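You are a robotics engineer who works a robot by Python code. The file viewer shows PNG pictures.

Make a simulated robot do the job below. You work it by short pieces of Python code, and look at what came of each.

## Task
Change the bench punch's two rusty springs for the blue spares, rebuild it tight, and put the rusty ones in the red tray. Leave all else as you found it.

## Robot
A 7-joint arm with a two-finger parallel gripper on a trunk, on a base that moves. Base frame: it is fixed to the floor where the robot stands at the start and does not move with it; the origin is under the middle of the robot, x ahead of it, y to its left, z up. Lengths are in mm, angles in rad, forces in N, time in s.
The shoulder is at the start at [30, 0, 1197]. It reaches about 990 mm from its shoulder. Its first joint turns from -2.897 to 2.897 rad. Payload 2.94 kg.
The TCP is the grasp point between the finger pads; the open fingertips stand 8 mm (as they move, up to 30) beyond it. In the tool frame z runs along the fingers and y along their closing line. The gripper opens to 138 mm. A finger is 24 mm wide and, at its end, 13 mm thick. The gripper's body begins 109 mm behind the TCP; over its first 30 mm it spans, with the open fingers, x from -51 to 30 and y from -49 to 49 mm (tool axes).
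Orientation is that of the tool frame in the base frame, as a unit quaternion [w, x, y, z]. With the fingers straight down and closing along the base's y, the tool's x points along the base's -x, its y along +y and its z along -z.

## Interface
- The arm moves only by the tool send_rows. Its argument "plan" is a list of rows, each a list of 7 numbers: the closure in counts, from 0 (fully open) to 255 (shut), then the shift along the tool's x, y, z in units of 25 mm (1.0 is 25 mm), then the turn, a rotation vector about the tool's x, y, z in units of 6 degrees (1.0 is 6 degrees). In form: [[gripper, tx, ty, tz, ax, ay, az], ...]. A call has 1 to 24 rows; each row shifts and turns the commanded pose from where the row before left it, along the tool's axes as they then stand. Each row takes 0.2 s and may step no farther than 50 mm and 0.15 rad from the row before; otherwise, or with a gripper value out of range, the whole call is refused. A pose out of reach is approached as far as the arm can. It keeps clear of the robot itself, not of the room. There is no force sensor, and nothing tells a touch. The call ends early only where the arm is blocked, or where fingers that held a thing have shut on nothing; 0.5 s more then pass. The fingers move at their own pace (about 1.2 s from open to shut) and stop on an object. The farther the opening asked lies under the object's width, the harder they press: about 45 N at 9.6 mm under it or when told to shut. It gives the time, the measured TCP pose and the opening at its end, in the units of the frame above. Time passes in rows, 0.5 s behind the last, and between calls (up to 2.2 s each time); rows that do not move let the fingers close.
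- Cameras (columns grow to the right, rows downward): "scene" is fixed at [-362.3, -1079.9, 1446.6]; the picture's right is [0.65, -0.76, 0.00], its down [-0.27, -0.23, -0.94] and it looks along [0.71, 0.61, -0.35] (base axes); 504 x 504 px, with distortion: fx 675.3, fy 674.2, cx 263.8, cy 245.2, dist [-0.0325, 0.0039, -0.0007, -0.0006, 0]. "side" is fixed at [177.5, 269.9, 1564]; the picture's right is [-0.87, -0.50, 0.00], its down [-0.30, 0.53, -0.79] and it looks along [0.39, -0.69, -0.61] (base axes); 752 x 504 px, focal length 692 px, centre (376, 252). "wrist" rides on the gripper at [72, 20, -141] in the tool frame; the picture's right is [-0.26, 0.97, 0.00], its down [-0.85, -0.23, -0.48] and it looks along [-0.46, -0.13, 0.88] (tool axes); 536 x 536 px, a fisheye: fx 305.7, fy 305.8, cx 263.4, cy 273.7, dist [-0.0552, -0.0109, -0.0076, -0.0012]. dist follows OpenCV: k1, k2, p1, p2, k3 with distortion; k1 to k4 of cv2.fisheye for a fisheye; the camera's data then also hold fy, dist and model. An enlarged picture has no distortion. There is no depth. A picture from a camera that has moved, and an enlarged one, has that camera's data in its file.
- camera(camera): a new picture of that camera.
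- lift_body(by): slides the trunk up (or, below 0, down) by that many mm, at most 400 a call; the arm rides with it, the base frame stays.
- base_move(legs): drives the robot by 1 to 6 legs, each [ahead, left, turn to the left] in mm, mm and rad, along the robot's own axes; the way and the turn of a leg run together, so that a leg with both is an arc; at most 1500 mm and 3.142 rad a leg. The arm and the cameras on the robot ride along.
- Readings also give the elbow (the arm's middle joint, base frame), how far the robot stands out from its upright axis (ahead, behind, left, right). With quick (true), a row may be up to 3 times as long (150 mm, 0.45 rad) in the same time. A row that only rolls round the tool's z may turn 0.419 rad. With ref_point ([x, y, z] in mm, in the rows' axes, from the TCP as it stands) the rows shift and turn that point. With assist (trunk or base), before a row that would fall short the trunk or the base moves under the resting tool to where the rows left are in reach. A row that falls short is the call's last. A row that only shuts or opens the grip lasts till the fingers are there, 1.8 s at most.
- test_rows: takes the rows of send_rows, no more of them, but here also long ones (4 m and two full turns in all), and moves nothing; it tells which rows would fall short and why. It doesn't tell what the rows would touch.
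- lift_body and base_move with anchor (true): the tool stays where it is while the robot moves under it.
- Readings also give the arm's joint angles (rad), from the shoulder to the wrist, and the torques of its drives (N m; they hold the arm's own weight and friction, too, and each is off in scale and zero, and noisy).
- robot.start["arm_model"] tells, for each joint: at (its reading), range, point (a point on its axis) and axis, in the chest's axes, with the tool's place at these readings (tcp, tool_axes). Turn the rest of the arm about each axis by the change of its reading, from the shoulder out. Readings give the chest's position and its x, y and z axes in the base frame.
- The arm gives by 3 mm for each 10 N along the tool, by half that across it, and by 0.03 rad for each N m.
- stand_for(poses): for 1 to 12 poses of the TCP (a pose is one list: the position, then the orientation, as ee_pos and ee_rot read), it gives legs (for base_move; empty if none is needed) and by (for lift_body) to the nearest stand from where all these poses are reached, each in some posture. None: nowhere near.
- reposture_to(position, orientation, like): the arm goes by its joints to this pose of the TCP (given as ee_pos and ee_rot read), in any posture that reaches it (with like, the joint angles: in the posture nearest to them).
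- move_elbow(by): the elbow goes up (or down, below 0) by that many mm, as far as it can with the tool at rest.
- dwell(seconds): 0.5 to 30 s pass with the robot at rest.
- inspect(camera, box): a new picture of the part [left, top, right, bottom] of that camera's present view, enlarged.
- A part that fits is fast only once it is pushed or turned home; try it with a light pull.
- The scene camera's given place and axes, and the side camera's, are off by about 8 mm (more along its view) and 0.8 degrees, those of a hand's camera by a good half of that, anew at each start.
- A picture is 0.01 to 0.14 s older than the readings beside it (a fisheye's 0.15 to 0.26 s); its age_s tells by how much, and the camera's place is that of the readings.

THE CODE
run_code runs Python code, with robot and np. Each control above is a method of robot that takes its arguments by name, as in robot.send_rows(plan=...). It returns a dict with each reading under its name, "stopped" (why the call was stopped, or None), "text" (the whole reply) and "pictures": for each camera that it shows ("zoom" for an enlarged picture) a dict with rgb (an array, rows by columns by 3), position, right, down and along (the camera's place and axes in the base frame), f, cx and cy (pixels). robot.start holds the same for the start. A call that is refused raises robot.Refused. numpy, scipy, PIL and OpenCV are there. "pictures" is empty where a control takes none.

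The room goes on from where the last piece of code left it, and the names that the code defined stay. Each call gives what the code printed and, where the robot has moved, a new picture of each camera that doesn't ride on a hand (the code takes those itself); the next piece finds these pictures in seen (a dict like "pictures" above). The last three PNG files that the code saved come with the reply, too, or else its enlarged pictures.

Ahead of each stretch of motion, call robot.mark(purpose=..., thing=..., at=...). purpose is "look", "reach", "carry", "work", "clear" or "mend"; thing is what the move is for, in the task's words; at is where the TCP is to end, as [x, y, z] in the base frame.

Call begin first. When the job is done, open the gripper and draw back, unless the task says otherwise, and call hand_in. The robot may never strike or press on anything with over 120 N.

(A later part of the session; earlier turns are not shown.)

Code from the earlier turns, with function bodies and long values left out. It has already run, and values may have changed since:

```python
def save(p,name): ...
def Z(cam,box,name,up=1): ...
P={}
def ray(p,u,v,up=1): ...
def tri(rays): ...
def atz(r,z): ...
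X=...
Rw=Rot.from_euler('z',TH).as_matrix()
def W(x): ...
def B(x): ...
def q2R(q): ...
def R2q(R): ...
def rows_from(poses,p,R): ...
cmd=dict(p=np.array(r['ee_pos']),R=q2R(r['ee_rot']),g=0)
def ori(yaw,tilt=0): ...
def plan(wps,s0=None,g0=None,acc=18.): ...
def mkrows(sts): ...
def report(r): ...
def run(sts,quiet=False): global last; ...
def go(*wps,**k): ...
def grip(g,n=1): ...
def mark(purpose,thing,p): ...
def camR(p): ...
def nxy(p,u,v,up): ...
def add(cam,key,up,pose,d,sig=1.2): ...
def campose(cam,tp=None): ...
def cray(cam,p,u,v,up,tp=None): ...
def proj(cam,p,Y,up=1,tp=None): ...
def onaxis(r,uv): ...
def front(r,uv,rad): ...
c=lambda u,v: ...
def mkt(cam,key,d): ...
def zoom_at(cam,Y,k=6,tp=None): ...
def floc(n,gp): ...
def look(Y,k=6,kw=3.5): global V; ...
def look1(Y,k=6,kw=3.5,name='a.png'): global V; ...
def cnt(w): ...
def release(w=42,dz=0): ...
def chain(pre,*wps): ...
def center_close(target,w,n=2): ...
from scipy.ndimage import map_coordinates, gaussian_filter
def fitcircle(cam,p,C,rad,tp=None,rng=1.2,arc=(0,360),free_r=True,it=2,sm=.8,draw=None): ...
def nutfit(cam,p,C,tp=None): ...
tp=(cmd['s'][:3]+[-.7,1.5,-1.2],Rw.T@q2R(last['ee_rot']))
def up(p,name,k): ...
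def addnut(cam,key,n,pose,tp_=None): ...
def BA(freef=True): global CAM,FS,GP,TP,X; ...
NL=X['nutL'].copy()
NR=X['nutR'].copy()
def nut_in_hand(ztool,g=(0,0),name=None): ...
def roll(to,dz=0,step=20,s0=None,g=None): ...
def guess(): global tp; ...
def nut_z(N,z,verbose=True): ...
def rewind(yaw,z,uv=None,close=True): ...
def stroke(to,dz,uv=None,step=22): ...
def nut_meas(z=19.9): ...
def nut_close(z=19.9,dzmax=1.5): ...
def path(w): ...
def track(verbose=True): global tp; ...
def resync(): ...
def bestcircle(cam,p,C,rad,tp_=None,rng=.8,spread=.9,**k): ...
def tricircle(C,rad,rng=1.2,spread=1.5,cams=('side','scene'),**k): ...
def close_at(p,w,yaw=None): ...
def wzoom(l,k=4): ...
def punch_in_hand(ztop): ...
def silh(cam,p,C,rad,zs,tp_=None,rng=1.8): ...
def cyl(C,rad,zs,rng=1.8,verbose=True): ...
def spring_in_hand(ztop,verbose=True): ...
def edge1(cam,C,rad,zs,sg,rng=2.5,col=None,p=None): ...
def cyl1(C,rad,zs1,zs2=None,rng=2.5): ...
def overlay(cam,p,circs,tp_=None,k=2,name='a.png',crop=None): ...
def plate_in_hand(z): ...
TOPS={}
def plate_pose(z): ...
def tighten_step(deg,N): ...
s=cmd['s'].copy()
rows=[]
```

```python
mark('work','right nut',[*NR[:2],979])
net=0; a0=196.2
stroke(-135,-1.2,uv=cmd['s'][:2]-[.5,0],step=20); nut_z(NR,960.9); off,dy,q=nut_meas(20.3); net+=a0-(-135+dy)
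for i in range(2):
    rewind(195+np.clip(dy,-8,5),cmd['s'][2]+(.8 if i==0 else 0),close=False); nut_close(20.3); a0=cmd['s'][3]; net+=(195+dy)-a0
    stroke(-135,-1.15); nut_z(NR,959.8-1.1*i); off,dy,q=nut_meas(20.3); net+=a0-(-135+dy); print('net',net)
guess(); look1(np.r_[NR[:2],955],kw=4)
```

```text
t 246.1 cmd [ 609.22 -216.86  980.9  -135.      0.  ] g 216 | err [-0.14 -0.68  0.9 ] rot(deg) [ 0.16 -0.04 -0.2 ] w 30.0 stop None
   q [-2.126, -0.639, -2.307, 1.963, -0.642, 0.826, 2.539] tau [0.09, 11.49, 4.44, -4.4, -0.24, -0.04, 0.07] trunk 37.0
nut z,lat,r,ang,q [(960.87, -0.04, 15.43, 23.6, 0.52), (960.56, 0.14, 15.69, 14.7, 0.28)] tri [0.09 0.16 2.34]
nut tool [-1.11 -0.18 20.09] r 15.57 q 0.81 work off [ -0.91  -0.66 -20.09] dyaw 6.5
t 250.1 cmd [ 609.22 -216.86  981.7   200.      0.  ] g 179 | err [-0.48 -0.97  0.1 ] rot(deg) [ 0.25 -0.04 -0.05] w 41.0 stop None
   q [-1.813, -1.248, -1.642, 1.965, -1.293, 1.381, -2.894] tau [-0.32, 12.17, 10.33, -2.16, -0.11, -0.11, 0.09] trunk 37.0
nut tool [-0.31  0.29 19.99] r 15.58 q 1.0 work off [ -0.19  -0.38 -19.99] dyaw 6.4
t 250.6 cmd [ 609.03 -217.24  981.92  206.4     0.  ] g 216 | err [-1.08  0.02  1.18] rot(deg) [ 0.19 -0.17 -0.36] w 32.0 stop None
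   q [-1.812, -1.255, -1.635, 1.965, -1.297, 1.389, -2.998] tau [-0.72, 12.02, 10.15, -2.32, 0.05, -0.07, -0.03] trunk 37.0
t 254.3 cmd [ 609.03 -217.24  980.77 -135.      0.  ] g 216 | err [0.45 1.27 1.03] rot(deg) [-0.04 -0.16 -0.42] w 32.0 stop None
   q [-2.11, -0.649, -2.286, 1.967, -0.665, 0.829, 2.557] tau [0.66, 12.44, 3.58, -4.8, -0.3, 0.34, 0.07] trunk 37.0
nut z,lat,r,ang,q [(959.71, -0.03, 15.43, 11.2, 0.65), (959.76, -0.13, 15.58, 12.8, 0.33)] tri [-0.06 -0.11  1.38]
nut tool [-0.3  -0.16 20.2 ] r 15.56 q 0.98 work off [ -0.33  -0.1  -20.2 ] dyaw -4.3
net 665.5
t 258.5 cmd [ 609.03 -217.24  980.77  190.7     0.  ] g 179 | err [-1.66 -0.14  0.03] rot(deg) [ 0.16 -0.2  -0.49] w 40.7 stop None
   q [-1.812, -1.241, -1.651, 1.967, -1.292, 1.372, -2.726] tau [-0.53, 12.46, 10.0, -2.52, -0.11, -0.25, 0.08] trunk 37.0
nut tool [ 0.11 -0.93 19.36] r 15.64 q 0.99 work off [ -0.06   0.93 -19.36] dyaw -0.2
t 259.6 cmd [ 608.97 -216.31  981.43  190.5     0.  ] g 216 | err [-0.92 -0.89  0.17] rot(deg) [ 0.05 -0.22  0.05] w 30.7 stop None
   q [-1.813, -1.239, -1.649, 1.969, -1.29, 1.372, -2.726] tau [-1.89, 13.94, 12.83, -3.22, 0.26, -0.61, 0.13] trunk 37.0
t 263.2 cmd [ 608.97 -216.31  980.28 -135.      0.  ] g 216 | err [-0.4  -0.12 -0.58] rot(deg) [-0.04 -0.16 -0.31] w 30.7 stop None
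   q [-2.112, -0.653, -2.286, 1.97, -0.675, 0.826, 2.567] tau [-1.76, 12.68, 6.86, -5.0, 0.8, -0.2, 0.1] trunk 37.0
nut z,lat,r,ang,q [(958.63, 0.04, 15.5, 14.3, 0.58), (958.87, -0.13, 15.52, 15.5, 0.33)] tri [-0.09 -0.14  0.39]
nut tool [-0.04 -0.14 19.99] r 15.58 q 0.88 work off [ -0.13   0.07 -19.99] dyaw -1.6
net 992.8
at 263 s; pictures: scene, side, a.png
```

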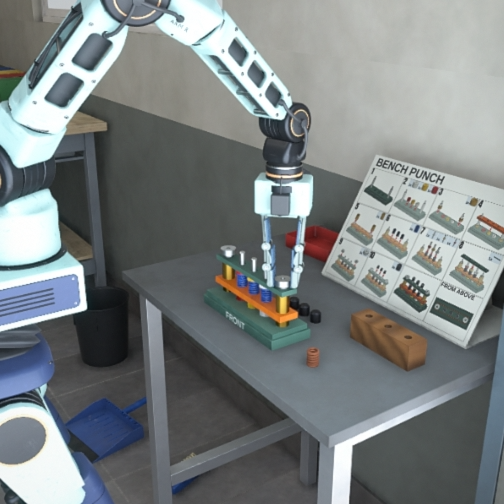

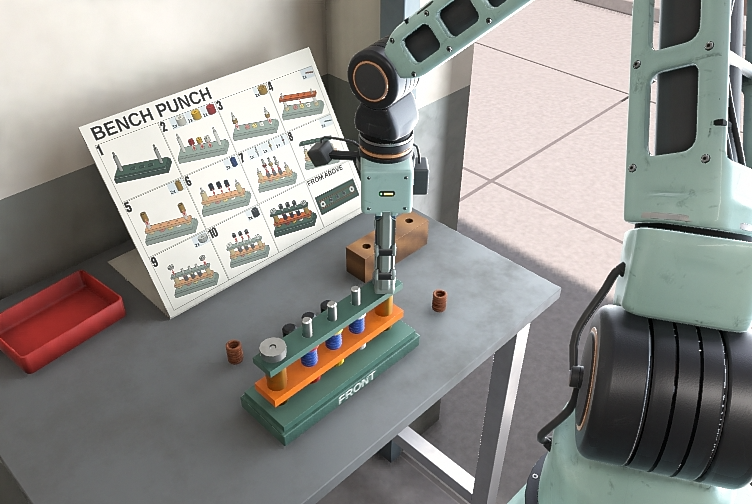

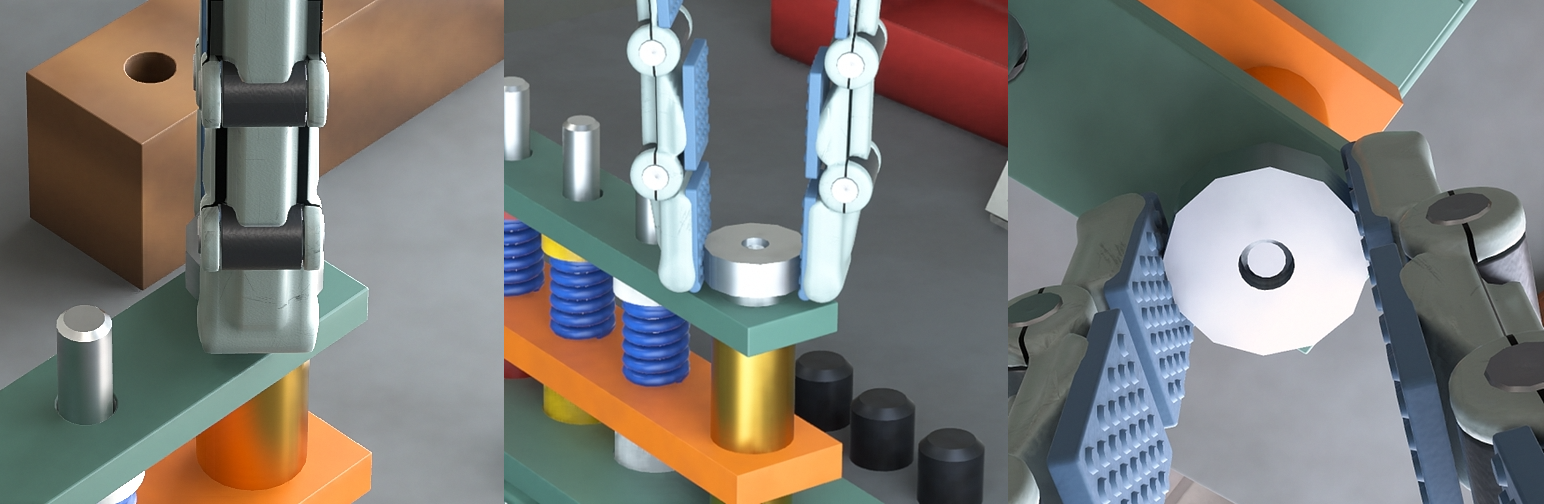

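```python
rewind(193.4,980.3,close=False); nut_close(20.3); a0=cmd['s'][3]
r1=roll(a0-90,-.3,step=16); r2=roll(a0-140,-.15,step=7,s0=r1[-1][0].copy())
run(r1+r2); nut_z(NR,958.3); off,dy,q=nut_meas(20.3); print('net',net+193.4-(cmd['s'][3]+dy))
guess(); look1(np.r_[NR[:2],955],kw=4)
```

```text
t 267.4 cmd [ 608.97 -216.31  980.3   193.4     0.  ] g 179 | err [-0.51  1.4   0.5 ] rot(deg) [-0.05 -0.25  0.02] w 40.4 stop None
   q [-1.813, -1.243, -1.646, 1.972, -1.295, 1.375, -2.773] tau [-0.63, 12.95, 10.06, -2.36, -0.09, -0.24, 0.11] trunk 37.0
nut tool [-0.38  0.76 21.14] r 15.47 q 1.0 work off [ -0.2   -0.83 -21.14] dyaw -0.6
t 268.0 cmd [ 608.78 -217.14  979.71  192.8     0.  ] g 216 | err [0.13 1.01 1.39] rot(deg) [-0.11 -0.5  -0.07] w 30.9 stop None
   q [-1.812, -1.241, -1.648, 1.972, -1.297, 1.372, -2.763] tau [0.05, 11.96, 9.41, -1.62, 0.38, 0.14, -0.02] trunk 37.0
t 272.0 cmd [ 608.78 -217.14  979.26   52.8     0.  ] g 216 | err [0.03 2.12 1.84] rot(deg) [-0.13 -0.22  1.24] w 29.9 stop None
   q [-1.911, -0.878, -1.957, 1.97, -0.986, 1.025, -0.511] tau [1.24, 11.23, 5.59, -3.94, 0.19, 0.12, 0.96] trunk 37.0
nut z,lat,r,ang,q [(958.22, 0.05, 15.53, 3.6, 0.61), (958.27, -0.02, 15.5, 5.1, 0.29)] tri [-0.04 -0.   -0.11]
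nut tool [-0.23 -0.23 20.72] r 15.51 q 0.78 work off [  0.33   0.05 -20.72] dyaw 9.7
net 1123.7
at 272 s; pictures: scene, side, a.png
```

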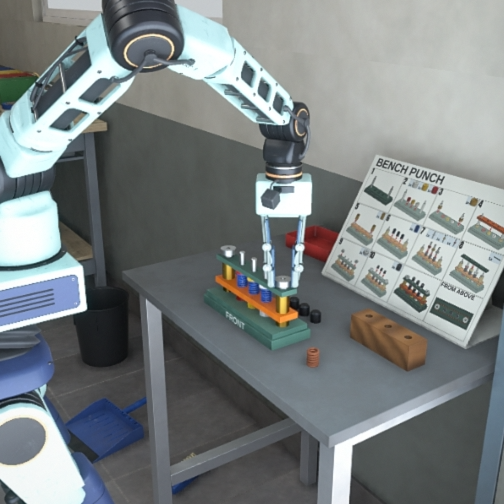

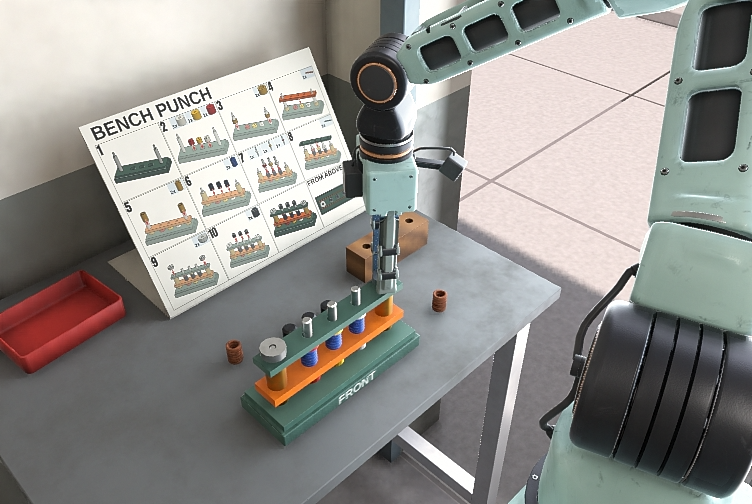

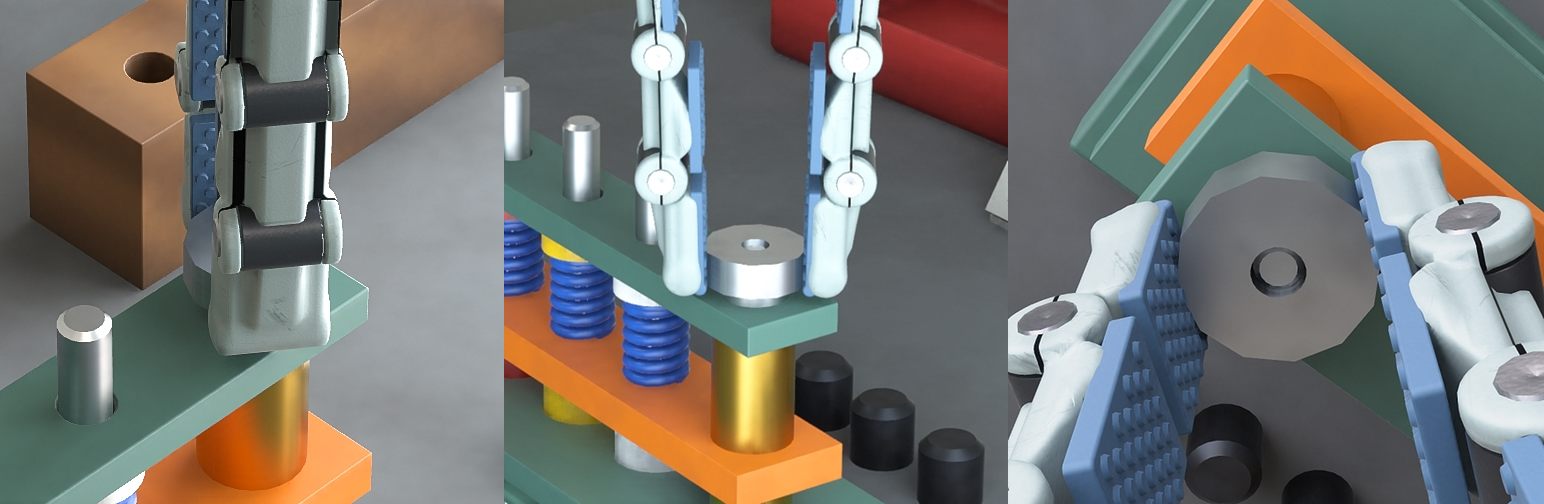

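```python
KN={}
for k_,g_ in(('W',[704.8,-195.6]),('Y',[703.9,-159.4]),('R',[703.8,-124.1])):
    h=tricircle([*g_,857.2],7.7,spread=1,rng=1); print(k_,h); KN[k_]=np.array(g_)
mark('reach','right punch knob',[*KN['W'],871.5])
run(chain(release(42),dict(z=995,v=22),dict(z=1012,yaw=58,r=12,g=cnt(38)),dict(p=[*(KN['W']+[1.2,.4]),1005],yaw=90.5,r=45),dict(z=886),dict(z=872.3,v=10)))
track()
def knob_in_hand(z):
    p=wzoom([0,0,z+5],5); best=None
    for gx,gy in[(0,0),(1.2,0),(-1.2,0),(0,1.2),(0,-1.2),(1.2,1.2),(-1.2,1.2),(1.2,-1.2),(-1.2,-1.2)]:
        a=fitcircle('wrist',p,[gx,gy,z],7.7,rng=.9)
        if best is None or a[2]>best[2]: best=a
        if best[2]>.85: break
    b=fitcircle('wrist',p,best[0]+[0,0,3.2],11,rng=.6,arc=(0,360))
    print('knob in tool',best,b); return best[0]
kk=knob_in_hand(tp[0][2]-857.2); look1(np.r_[KN['W'],850],kw=5)
for k_ in TOPS:
    h=tricircle(TOPS[k_],4.47,spread=.7,rng=.7); print(k_,h); TOPS[k_]=h[0][0]
nut_z(NR,958.3);
```

```text
W ((array([ 703.94, -196.06,  857.41]), [0.0, 0.0]), [(7.92, 0.64), (7.9, 0.68)])
Y ((array([ 703.69, -159.04,  857.31]), [0.02, 0.02]), [(8.01, 0.78), (7.94, 0.65)])
R ((array([ 704.25, -123.5 ,  857.28]), [0.02, 0.02]), [(7.97, 0.94), (7.99, 0.68)])
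t 275.0 cmd [ 706.  -195.2  872.3   90.5    0. ] g 185 | err [ 0.   -1.09  0.5 ] rot(deg) [ 0.11 -0.23 -0.2 ] w 37.9 stop None
   q [-2.197, -1.236, -2.068, 1.635, -1.225, 1.077, -1.059] tau [-0.08, 16.91, 9.49, -2.45, -0.06, -0.22, 0.07] trunk 37.0
TRUE [ 705.5  -196.33  871.5 ] tip [ 705.69 -196.23  838.51] true-cmd [-0.5  -1.13 -0.8 ] true-read [-0.5  -0.04 -1.3 ] rot [ 0.16 -0.33 -0.1 ] n 12 rms 1.17 pins [ 0.06  0.75 -0.35  0.62]
knob in tool (array([ 0.74,  0.75, 14.3 ]), 7.87, 1.0) (array([ 0.65,  0.72, 17.5 ]), 10.85, 0.99)
R ((array([606.22, -80.36, 967.63]), [0.04, 0.04]), [(4.46, 0.85), (4.49, 0.74)])
Y ((array([ 606.51, -122.01,  967.63]), [0.0, 0.0]), [(4.46, 0.86), (4.53, 0.78)])
W ((array([ 606.88, -163.73,  967.68]), [0.02, 0.02]), [(4.46, 0.94), (4.47, 0.74)])
nut z,lat,r,ang,q [(958.24, 0.02, 15.48, 3.4, 0.8), (958.28, -0.02, 15.53, 3.9, 0.9)] tri [-0.02 -0.02 -0.11]
at 275 s; pictures: scene, side, a.png
```

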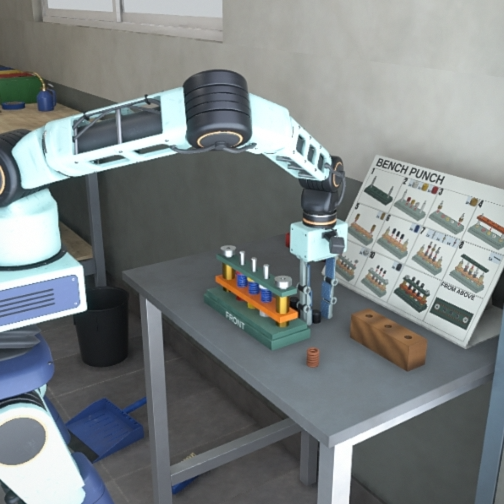

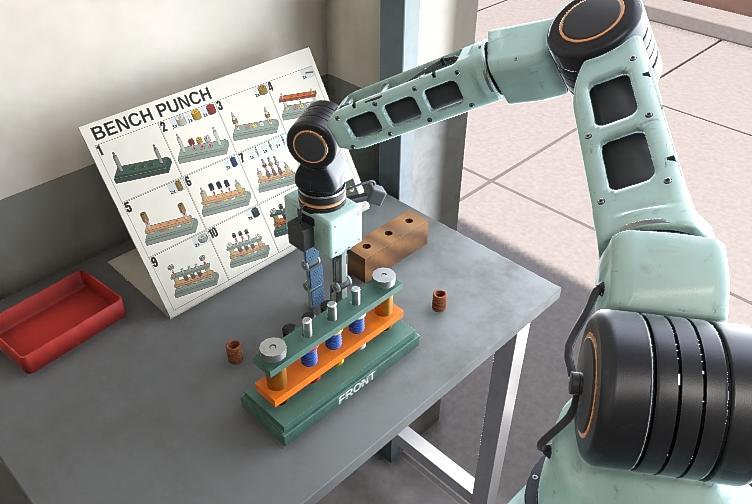

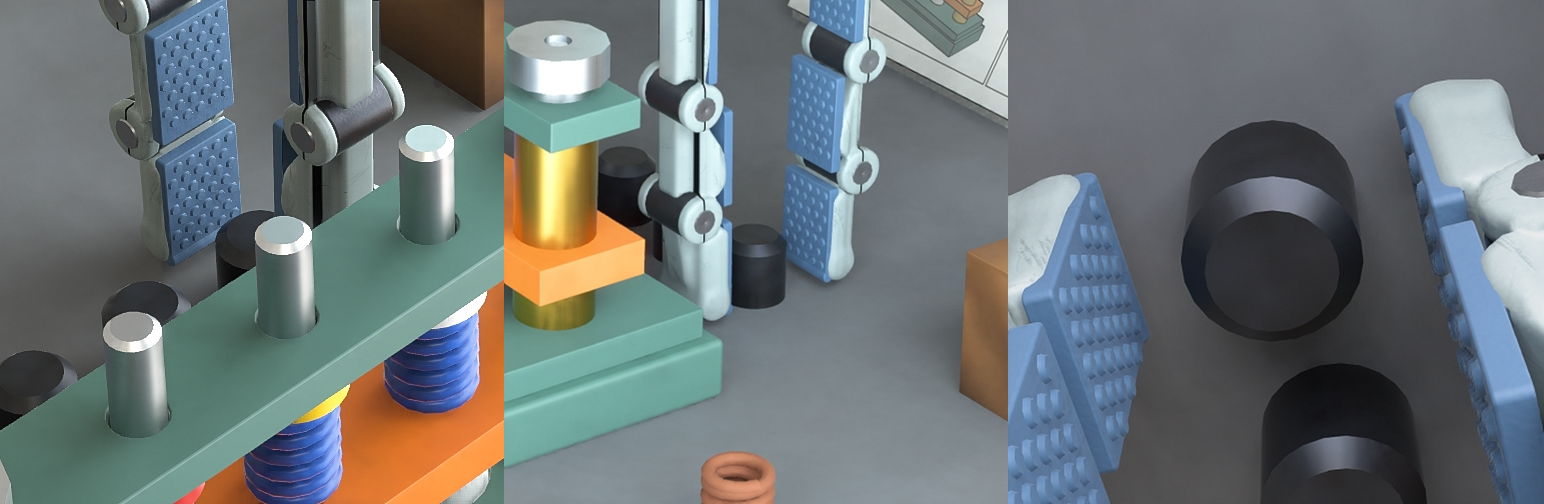

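```python
KN={'W':np.array([703.94,-196.06]),'Y':np.array([703.69,-159.04]),'R':np.array([704.25,-123.5])}
NAME={'W':'right punch knob','Y':'middle punch knob','R':'left punch knob'}
def knob_carry(k_,kk,off):
    global ZK
    ZK=tp[0][2]-857.3
    s=cmd['s'].copy(); s[:2]+=(Rw.T@cmd['R']@np.r_[kk[0],kk[1]+.2,0])[:2]; run([(s,cnt(12))]*2)
    goal=np.r_[TOPS[k_][:2],967.7+2+21.7+ZK]-off
    mark('carry',NAME[k_],goal)
    go(dict(d=[0,0,25],v=20),dict(z=1030,r=45),dict(p=goal+[0,0,22],r=14),dict(p=goal,v=8))
    return knob_check(k_)
def knob_check(k_):
    track(); kk=knob_in_hand(ZK); Y=tp[0]+tp[1]@(kk+[0,0,21.7]); T_=TOPS[k_]; print('bottom by wrist',Y,'off',Y-T_)
    p=wzoom([30,0,35],2.6)
    if k_=='W': ref=nutfit('wrist',p,nutfit('wrist',p,[*NR[:2],958.25],tp)[0],tp); b=ref[0][:2]-NR[:2]
    else:
        kr={'Y':'W','R':'Y'}[k_]; ref=bestcircle('wrist',p,KTOP[kr],7.9,tp); b=ref[0][:2]-KTOP[kr][:2]
    o1=(Y-T_)[:2]-b; print('ref',ref,'bias',b,'=> off',o1)
    o2=cyl1(T_,10.95,(Y[2]+3,Y[2]+16),(Y[2]+1,Y[2]+16))
    look1(T_+[0,0,5],kw=4); return o1,o2,Y[2]
o1,o2,zb=knob_carry('W',kk,np.array([-1,-.7,-.5]))
```

```text
t 275.6 cmd [ 705.06 -195.95  872.3    90.5     0.  ] g 233 | err [ 0.92 -0.25  0.6 ] rot(deg) [ 0.04 -0.32 -0.2 ] w 22.1 stop None
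   q [-2.194, -1.234, -2.068, 1.641, -1.227, 1.073, -1.058] tau [-0.52, 15.5, 9.57, -3.52, -0.08, -0.06, -0.01] trunk 37.0
t 278.3 cmd [ 607.88 -163.03 1006.1    90.5     0.  ] g 233 | err [-0.55  0.57 -1.2 ] rot(deg) [ 0.04 -0.32 -0.2 ] w 22.1 stop None
   q [-1.925, -0.923, -1.791, 2.012, -1.028, 1.138, -0.976] tau [-0.73, 11.06, 8.42, -4.05, -0.15, -0.28, 0.07] trunk 37.0
TRUE [ 607.64 -163.66 1004.93] tip [ 607.79 -163.61  971.93] true-cmd [-0.24 -0.64 -1.18] true-read [ 0.32 -1.21  0.03] rot [ 0.1  -0.25 -0.21] n 15 rms 0.68 pins [-0.86 -0.52 -0.87 -0.54]
knob in tool (array([-0.47, -0.28, 14.2 ]), 8.02, 0.99) (array([-0.52, -0.32, 17.4 ]), 11.05, 0.82)
bottom by wrist [ 608.08 -163.13  969.02] off [1.2  0.6  1.35]
ref (array([ 608.77, -217.26,  958.25]), np.float64(15.64), np.float64(3.6), 0.84) bias [ 1.04 -0.25] => off [0.16 0.85]
one-sided offset [0.31 0.19] lat 0.35 -0.15
at 278 s; pictures: scene, side, a.png
```

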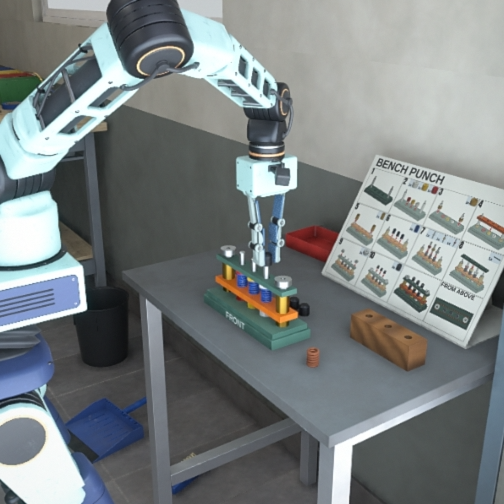

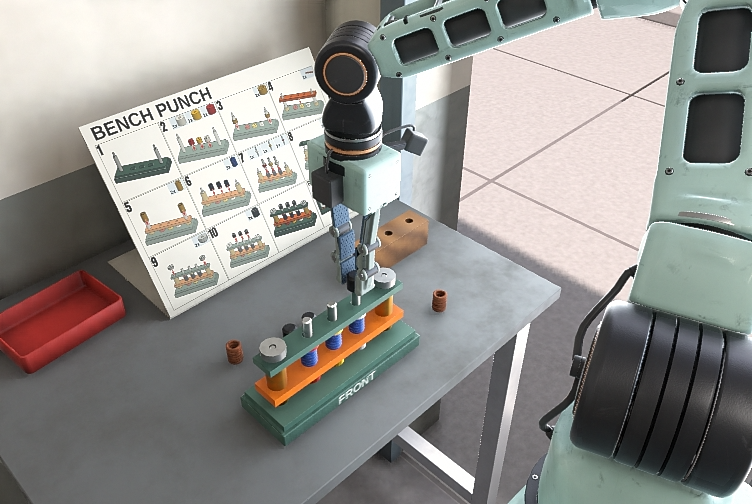

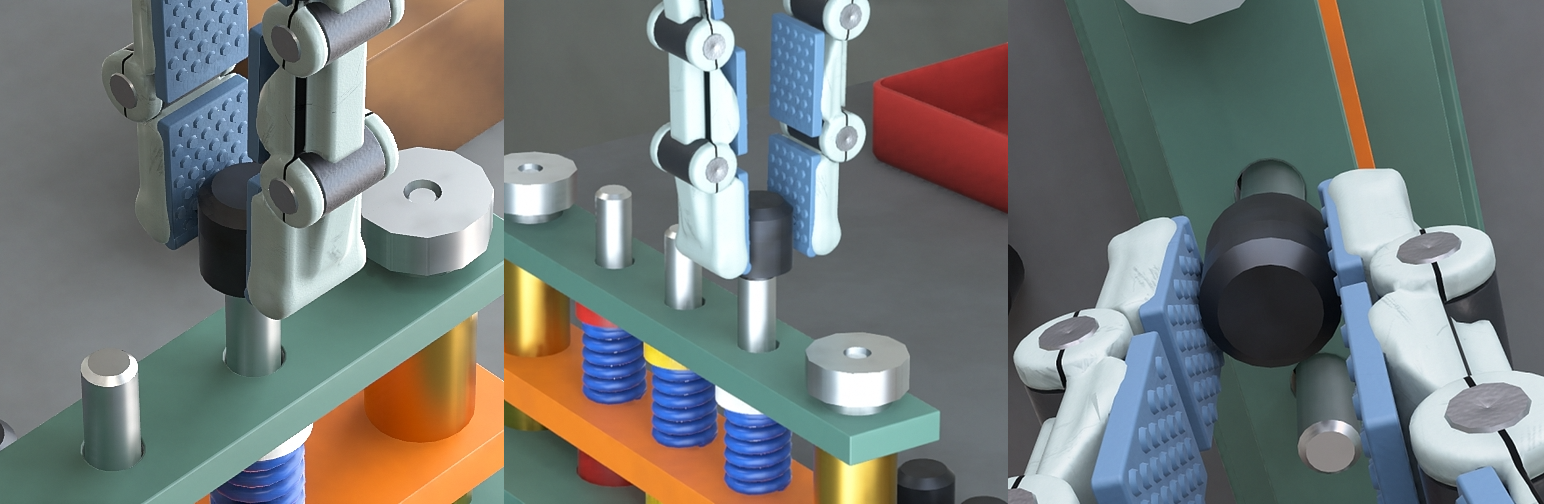

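```python
def knob_top(k_,z):
    h=tricircle([*TOPS[k_][:2],z],7.95,spread=1,rng=1); print('knob top',h); return h[0][0]
def knob_bottom(k_):
    p=zoom_at('scene',np.r_[TOPS[k_][:2],958]); o=CAM['scene'][0]; C=TOPS[k_][:2]; d=(C-o[:2])/np.linalg.norm(C-o[:2]); n=np.array([-d[1],d[0]])
    g=gaussian_filter(p['rgb'].astype(float).mean(2),.6); zs=np.arange(948,968,.05); out=[]
    for l in(-2,-1,0):
        xy=C+n*l-d*np.sqrt(11**2-l*l); uv=proj('scene',p,np.c_[np.tile(xy,(len(zs),1)),zs]); pr=map_coordinates(g,[uv[:,1],uv[:,0]],order=1)
        out.append(zs[gaussian_filter(np.gradient(pr),3).argmin()])
    print('knob bottom',np.array(out)); return np.median(out)
ZSEAT=cmd['s'][2]-(zb-955.9)
mark('work',NAME['W'],[*TOPS['W'][:2],ZSEAT])
run(chain(plan([dict(d=[-.25,-.45,-1],v=1.5)]),dict(d=[0,0,-4],v=2),dict(z=ZSEAT-3,v=3)))
track(); knob_in_hand(ZK); knob_bottom('W'); look1(TOPS['W']-[0,0,15],kw=4)
```

```text
t 279.9 cmd [ 607.63 -163.48  989.98   90.5     0.  ] g 233 | err [0.13 0.21 2.92] rot(deg) [ 0.04 -0.32 -0.2 ] w 22.1 stop None
   q [-1.937, -0.939, -1.819, 2.021, -1.054, 1.117, -0.963] tau [-1.2, 9.12, 5.68, -2.7, -0.31, -0.29, 0.09] trunk 37.0
TRUE [ 607.22 -164.08  992.67] tip [ 607.39 -164.02  959.68] true-cmd [-0.41 -0.6   2.69] true-read [-0.54 -0.81 -0.23] rot [ 0.09 -0.29 -0.21] n 14 rms 0.64 pins [-0.91 -0.56 -0.91 -0.53]
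knob in tool (array([-0.49, -0.29, 14.2 ]), 8.03, 1.0) (array([-0.53, -0.32, 17.4 ]), 11.05, 0.85)
knob bottom [956.7  956.65 956.85]
at 280 s; pictures: scene, side, a.png
```

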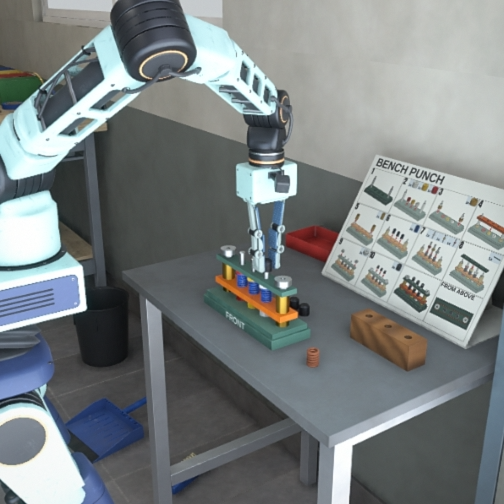

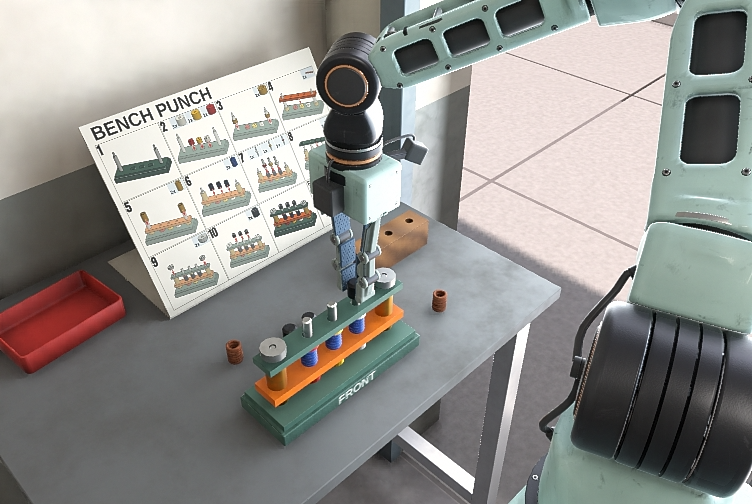

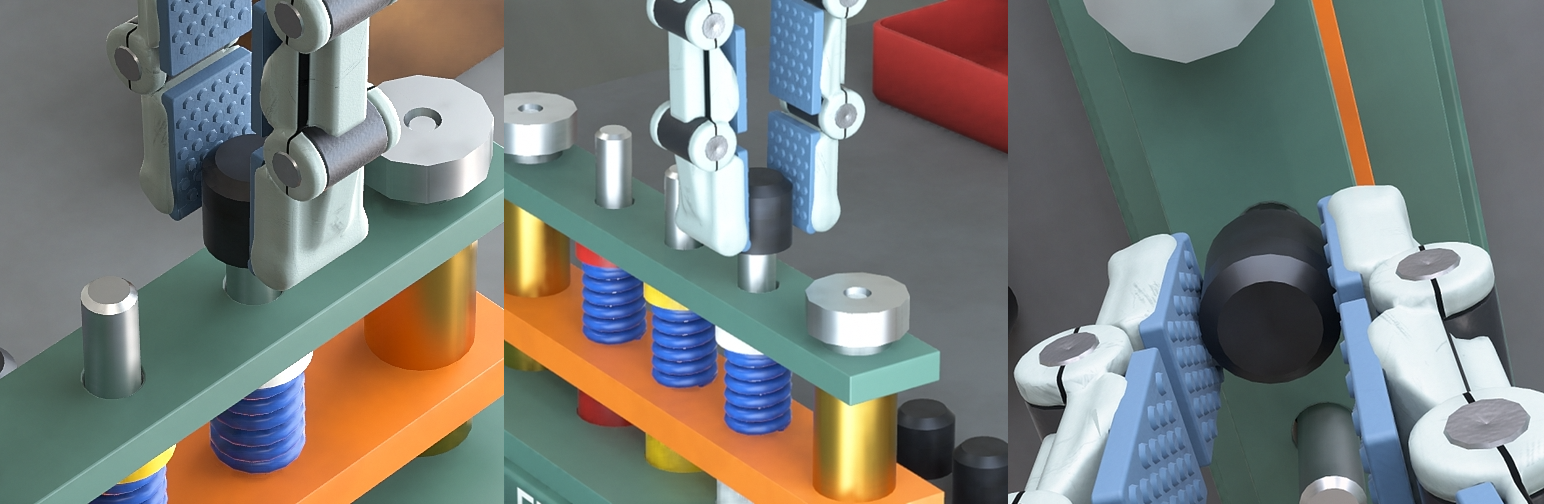

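```python
def knob_bottom(k_,p=None,C=None):
    p=zoom_at('scene',np.r_[TOPS[k_][:2],958]) if p is None else p; o=CAM['scene'][0]; C=TOPS[k_][:2] if C is None else C; d=(C-o[:2])/np.linalg.norm(C-o[:2]); n=np.array([-d[1],d[0]])
    g=gaussian_filter(p['rgb'].astype(float).mean(2),.6); zs=np.arange(948,968,.05); out=[]
    for l in(-2,-1,0):
        xy=C+n*l-d*np.sqrt(11**2-l*l); uv=proj('scene',p,np.c_[np.tile(xy,(len(zs),1)),zs]); pr=map_coordinates(g,[uv[:,1],uv[:,0]],order=3)
        out.append(zs[gaussian_filter(np.gradient(pr),3).argmin()])
    print('knob bottom',k_,np.array(out)); return np.median(out)
print('original'); [knob_bottom(k_,P['c1'],X['k'+k_][:2]) for k_ in 'WYR']; print('now'); knob_bottom('W')
go(dict(d=[0,0,-4.5],v=2))
track(); knob_in_hand(ZK); knob_bottom('W'); look1(TOPS['W']-[0,0,15],kw=4)
```

```text
original
knob bottom W [955.9  955.95 955.95]
knob bottom Y [956.2  956.15 956.15]
knob bottom R [956.4  956.4  956.35]
now
knob bottom W [956.7  956.65 956.85]
t 280.8 cmd [ 607.63 -163.48  985.48   90.5     0.  ] g 233 | err [-0.26  1.24  7.02] rot(deg) [ 0.07 -0.48 -0.2 ] w 22.1 stop None
   q [-1.941, -0.939, -1.822, 2.021, -1.058, 1.115, -0.96] tau [-1.01, 6.77, 3.43, -1.5, -0.26, -0.58, 0.11] trunk 37.0
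TRUE [ 607.05 -163.63  991.59] tip [ 607.28 -163.63  958.59] true-cmd [-0.58 -0.16  6.11] true-read [-0.32 -1.4  -0.91] rot [ 0.01 -0.4  -0.2 ] n 14 rms 0.59 pins [-0.81 -0.4  -0.91 -0.56]
knob in tool (array([-0.48, -0.28, 14.2 ]), 8.03, 1.0) (array([-0.53, -0.32, 17.4 ]), 11.05, 0.83)
knob bottom W [955.75 955.75 955.85]
at 281 s; pictures: scene, side, a.png
```

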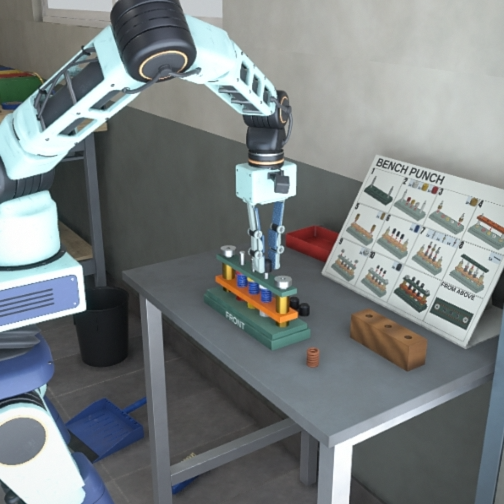

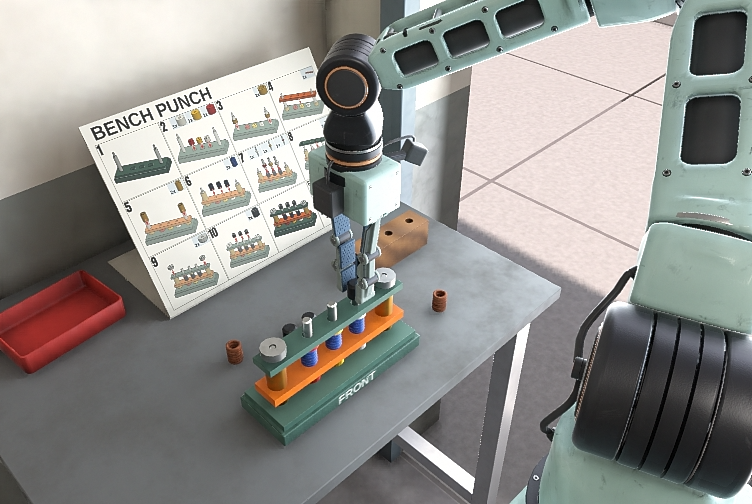

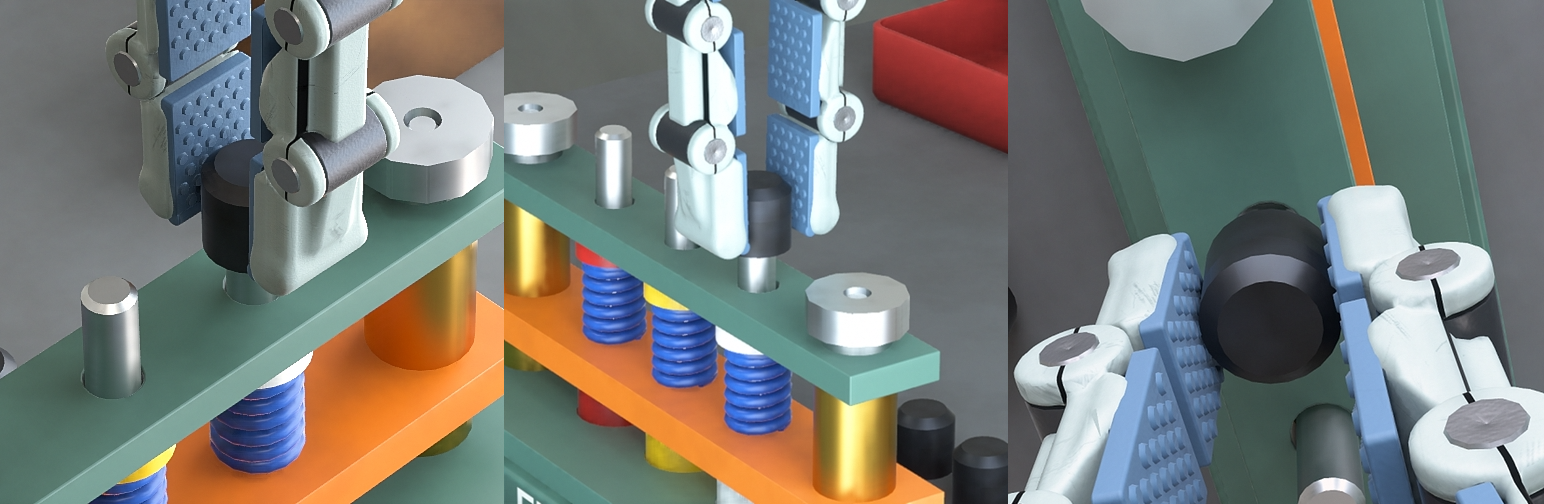

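```python
def collar_bottom(k_):
    p=zoom_at('scene',np.r_[TOPS[k_][:2],935]); o=CAM['scene'][0]; C=TOPS[k_][:2]; d=(C-o[:2])/np.linalg.norm(C-o[:2]); n=np.array([-d[1],d[0]])
    g=gaussian_filter(p['rgb'][...,0].astype(float),.6); zs=np.arange(920,926.5,.05); out=[]
    for l in(4,6,8):
        xy=C+n*l-d*np.sqrt(13.05**2-l*l); uv=proj('scene',p,np.c_[np.tile(xy,(len(zs),1)),zs]); pr=map_coordinates(g,[uv[:,1],uv[:,0]],order=3)
        out.append(zs[gaussian_filter(np.gradient(pr),3).argmax()])
    print('collar bottom',k_,np.array(out)); return np.median(out)
g0=knob_bottom('W')-collar_bottom('W')
go(dict(z=994.7,v=3))
track(); g1=knob_bottom('W')-collar_bottom('W'); print(g0,g1); look1(TOPS['W']-[0,0,25],kw=4)
```

```text
knob bottom W [955.75 955.75 955.85]
collar bottom W [923.45 923.4  923.45]
t 281.8 cmd [ 607.63 -163.48  994.7    90.5     0.  ] g 233 | err [-0.02  0.37 -1.2 ] rot(deg) [ 0.18 -0.14 -0.2 ] w 22.1 stop None
   q [-1.936, -0.937, -1.817, 2.023, -1.052, 1.117, -0.963] tau [-0.06, 12.63, 10.14, -5.12, -0.1, -0.09, 0.03] trunk 37.0
TRUE [ 607.01 -163.68  991.68] tip [ 607.15 -163.6   958.68] true-cmd [-0.62 -0.2  -3.02] true-read [-0.6  -0.57 -1.82] rot [ 0.13 -0.25 -0.2 ] n 14 rms 0.53 pins [-0.83 -0.47 -0.91 -0.7 ]
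knob bottom W [955.8  955.8  955.85]
collar bottom W [923.5 923.5 923.5]
32.29999999999609 32.29999999999609
at 282 s; pictures: scene, side, a.png
```

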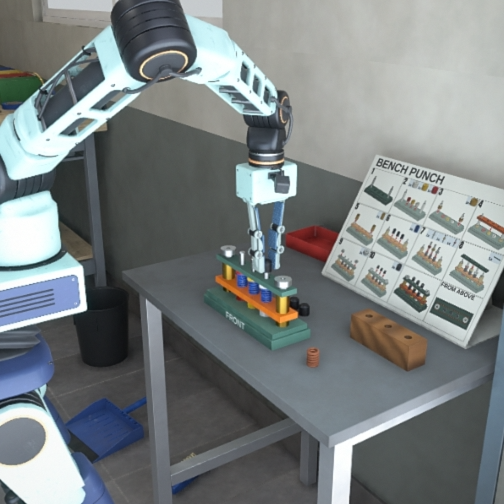

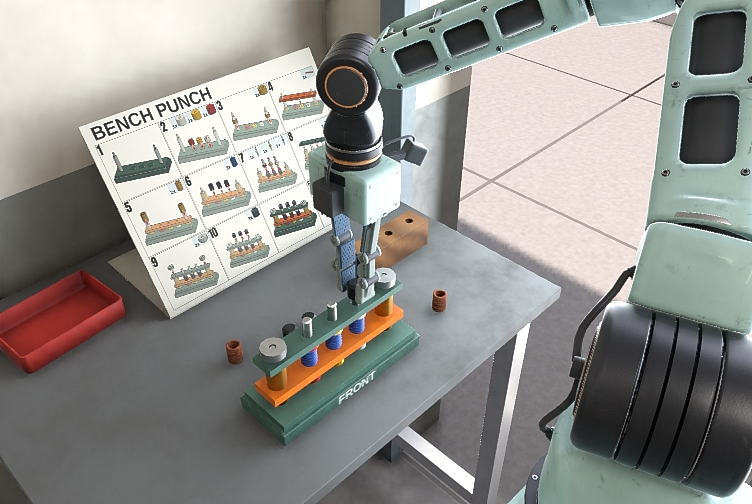

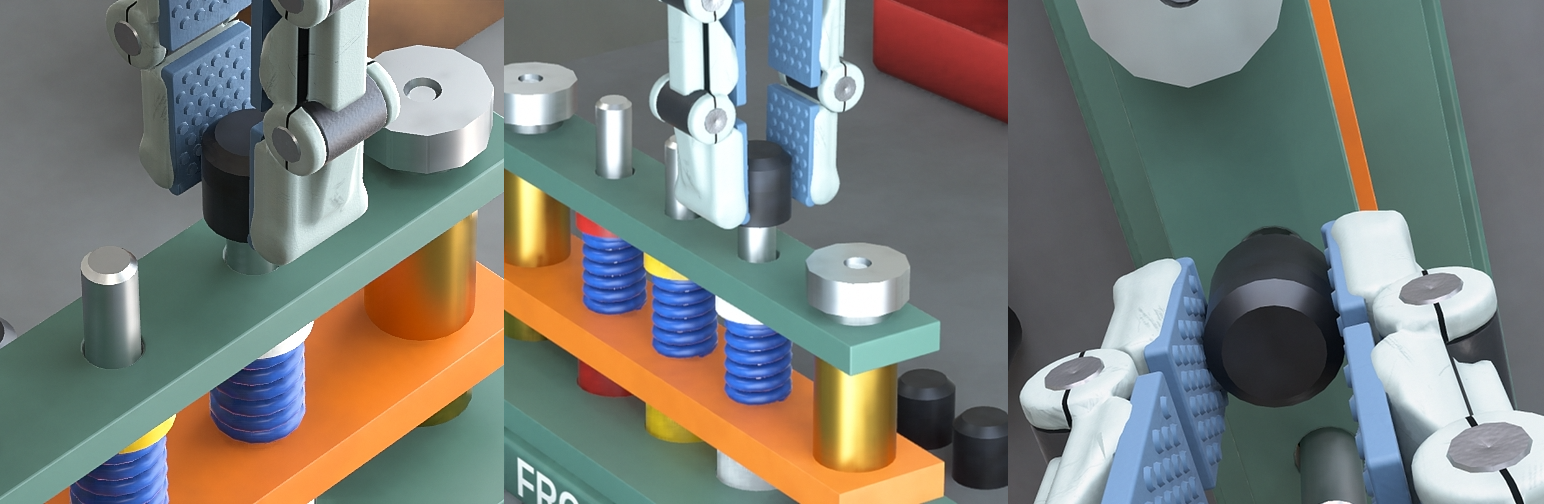

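```python
KTOP={}
def knob_fetch(prev,k_,off):
    mark('reach',NAME[k_],[*KN[k_],871.5])
    run(chain(release(38),dict(z=1003,v=20),dict(z=1030,r=15),dict(p=[*(KN[k_]-off[:2]),1010],r=45),dict(z=886),dict(z=871.5-off[2],v=10)))
    track(); KTOP[prev]=knob_top(prev,977.6); knob_bottom(prev)
    kk=knob_in_hand(tp[0][2]-857.3); assert np.abs(kk[:2]).max()<2.5
    return kk
kk=knob_fetch('W','Y',np.array([-1.1,-.4,-.6]))
o1,o2,zb=knob_carry('Y',kk,np.array([-.8,-.3,-1.]))
```

```text
t 284.7 cmd [ 704.79 -158.64  872.1    90.5     0.  ] g 185 | err [0.67 0.45 0.8 ] rot(deg) [ 0.18 -0.14 -0.2 ] w 38.1 stop None
   q [-2.253, -1.22, -2.072, 1.674, -1.227, 1.063, -0.972] tau [-1.03, 15.6, 9.25, -3.24, -0.18, -0.19, 0.05] trunk 37.0
TRUE [ 704.55 -158.84  872.15] tip [ 704.74 -158.72  839.15] true-cmd [-0.24 -0.2   0.05] true-read [-0.91 -0.65 -0.75] rot [ 0.21 -0.32 -0.1 ] n 12 rms 1.31 pins [-0.06  0.76 -0.54  0.62]
knob top ((array([ 606.78, -163.79,  977.82]), [0.01, 0.01]), [(7.97, 0.9), (7.95, 0.61)])
knob bottom W [955.75 955.8  955.85]
knob in tool (array([-0.55,  0.38, 14.85]), 8.0, 1.0) (array([-0.6 ,  0.36, 18.05]), 11.02, 1.01)
t 285.9 cmd [ 704.2 -158.1  872.1   90.5    0. ] g 233 | err [-0.33 -0.73  0.8 ] rot(deg) [ 0.18 -0.14 -0.2 ] w 22.1 stop None
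   q [-2.251, -1.22, -2.072, 1.676, -1.229, 1.061, -0.97] tau [-0.55, 16.22, 9.19, -3.27, -0.12, -0.13, 0.08] trunk 37.0
t 288.5 cmd [ 607.31 -121.71 1007.25   90.5     0.  ] g 233 | err [-0.2  -0.38  1.85] rot(deg) [ 0.18 -0.14 -0.36] w 22.1 stop None
   q [-2.002, -0.904, -1.782, 2.04, -1.016, 1.126, -0.876] tau [-0.65, 10.76, 8.63, -3.94, -0.14, -0.2, 0.06] trunk 37.0
TRUE [ 606.59 -122.27 1006.87] tip [ 606.65 -122.16  973.87] true-cmd [-0.72 -0.56 -0.38] true-read [-0.51 -0.18 -2.23] rot [ 0.19 -0.11 -0.28] n 14 rms 0.50 pins [-0.91 -0.6  -0.91 -0.76]
knob in tool (array([-0.51, -0.41, 14.85]), 8.07, 1.01) (array([-0.54, -0.45, 18.05]), 11.12, 0.86)
bottom by wrist [ 607.06 -121.64  970.32] off [0.56 0.37 2.69]
ref (array([ 606.89, -164.14,  977.82]), 7.86, 0.99) bias [ 0.11 -0.35] => off [0.45 0.72]
one-sided offset [-0.39 -0.59] lat -0.7 0.0
at 288 s; pictures: scene, side, a.png
```

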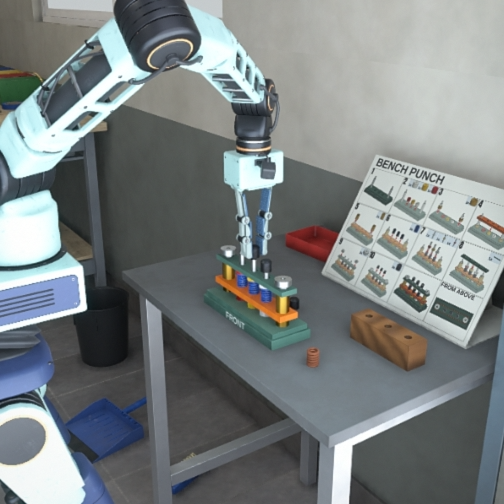

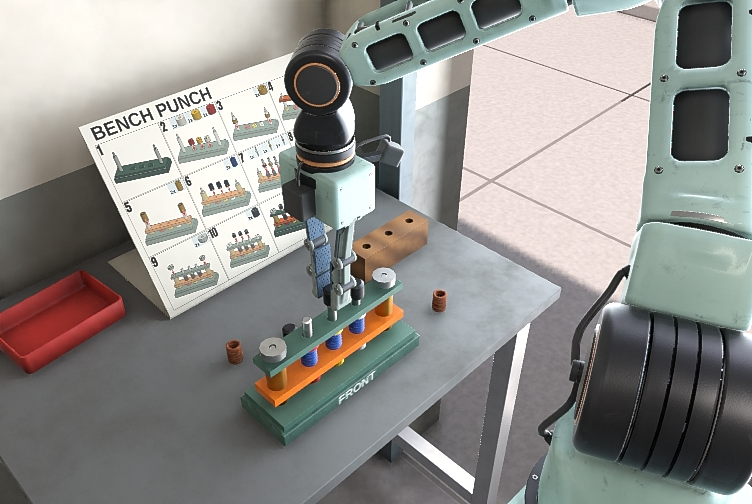

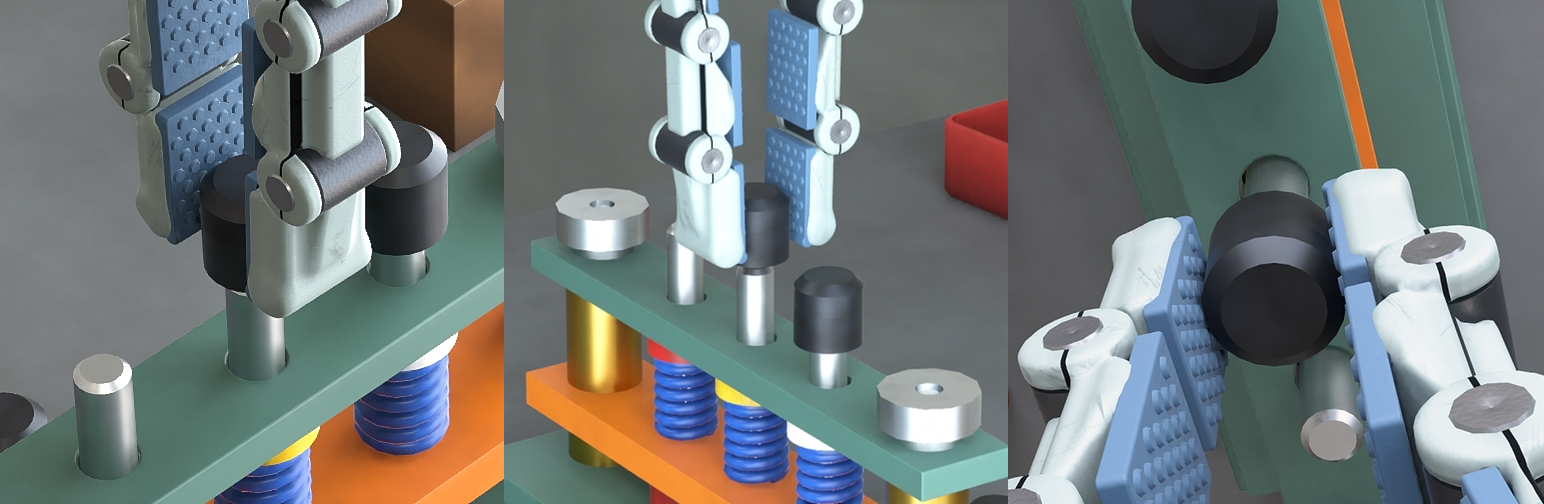

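```python
def knob_press(k_,trim,zb):
    offz=tp[0][2]-cmd['s'][2]; ZSEAT=cmd['s'][2]-(zb-955.9)
    mark('work',NAME[k_],[*TOPS[k_][:2],ZSEAT])
    run(chain(plan([dict(d=[*trim,-(zb-968.2)],v=2)]),dict(d=[0,0,-4],v=2),dict(z=ZSEAT-8,v=3.2)))
    track(); knob_in_hand(ZK); b0=knob_bottom(k_); assert b0<956.3
    go(dict(z=tp[0][2]-offz+1.7,v=3)); track(); b1=knob_bottom(k_); print('rise under pull',b1-b0); look1(TOPS[k_]-[0,0,15],kw=4,name='b.png')
knob_press('Y',[.15,.3],zb)
```

```text
t 290.6 cmd [ 607.46 -121.41  984.82   90.5     0.  ] g 233 | err [-0.38  0.56  7.68] rot(deg) [-0.05 -0.25 -0.27] w 22.1 stop None
   q [-2.026, -0.923, -1.82, 2.049, -1.052, 1.1, -0.855] tau [-1.77, 5.9, 3.95, -1.09, -0.13, -0.89, 0.16] trunk 37.0
TRUE [ 606.88 -121.44  991.39] tip [ 607.04 -121.41  958.39] true-cmd [-0.58 -0.02  6.56] true-read [-0.2  -0.58 -1.11] rot [ 0.05 -0.29 -0.19] n 14 rms 0.67 pins [-0.73 -0.47 -0.88 -0.51]
knob in tool (array([-0.5 , -0.41, 14.85]), 8.07, 0.99) (array([-0.54, -0.46, 18.05]), 11.12, 0.85)
knob bottom Y [955.8  955.75 955.8 ]
t 291.5 cmd [ 607.46 -121.41  993.47   90.5     0.  ] g 233 | err [-0.42  1.07  1.03] rot(deg) [ 0.18 -0.14 -0.36] w 22.1 stop None
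   q [-2.016, -0.92, -1.813, 2.053, -1.045, 1.1, -0.86] tau [-0.27, 11.29, 8.88, -4.32, -0.16, 0.05, 0.11] trunk 37.0
TRUE [ 606.67 -121.46  991.85] tip [ 606.77 -121.39  958.85] true-cmd [-0.79 -0.04 -1.62] true-read [-0.37 -1.11 -2.65] rot [ 0.12 -0.18 -0.19] n 14 rms 0.81 pins [-0.73 -0.39 -0.96 -0.61]
knob bottom Y [956.25 956.3  956.35]
rise under pull 0.49999999999954525
at 292 s; pictures: scene, side, b.png
```

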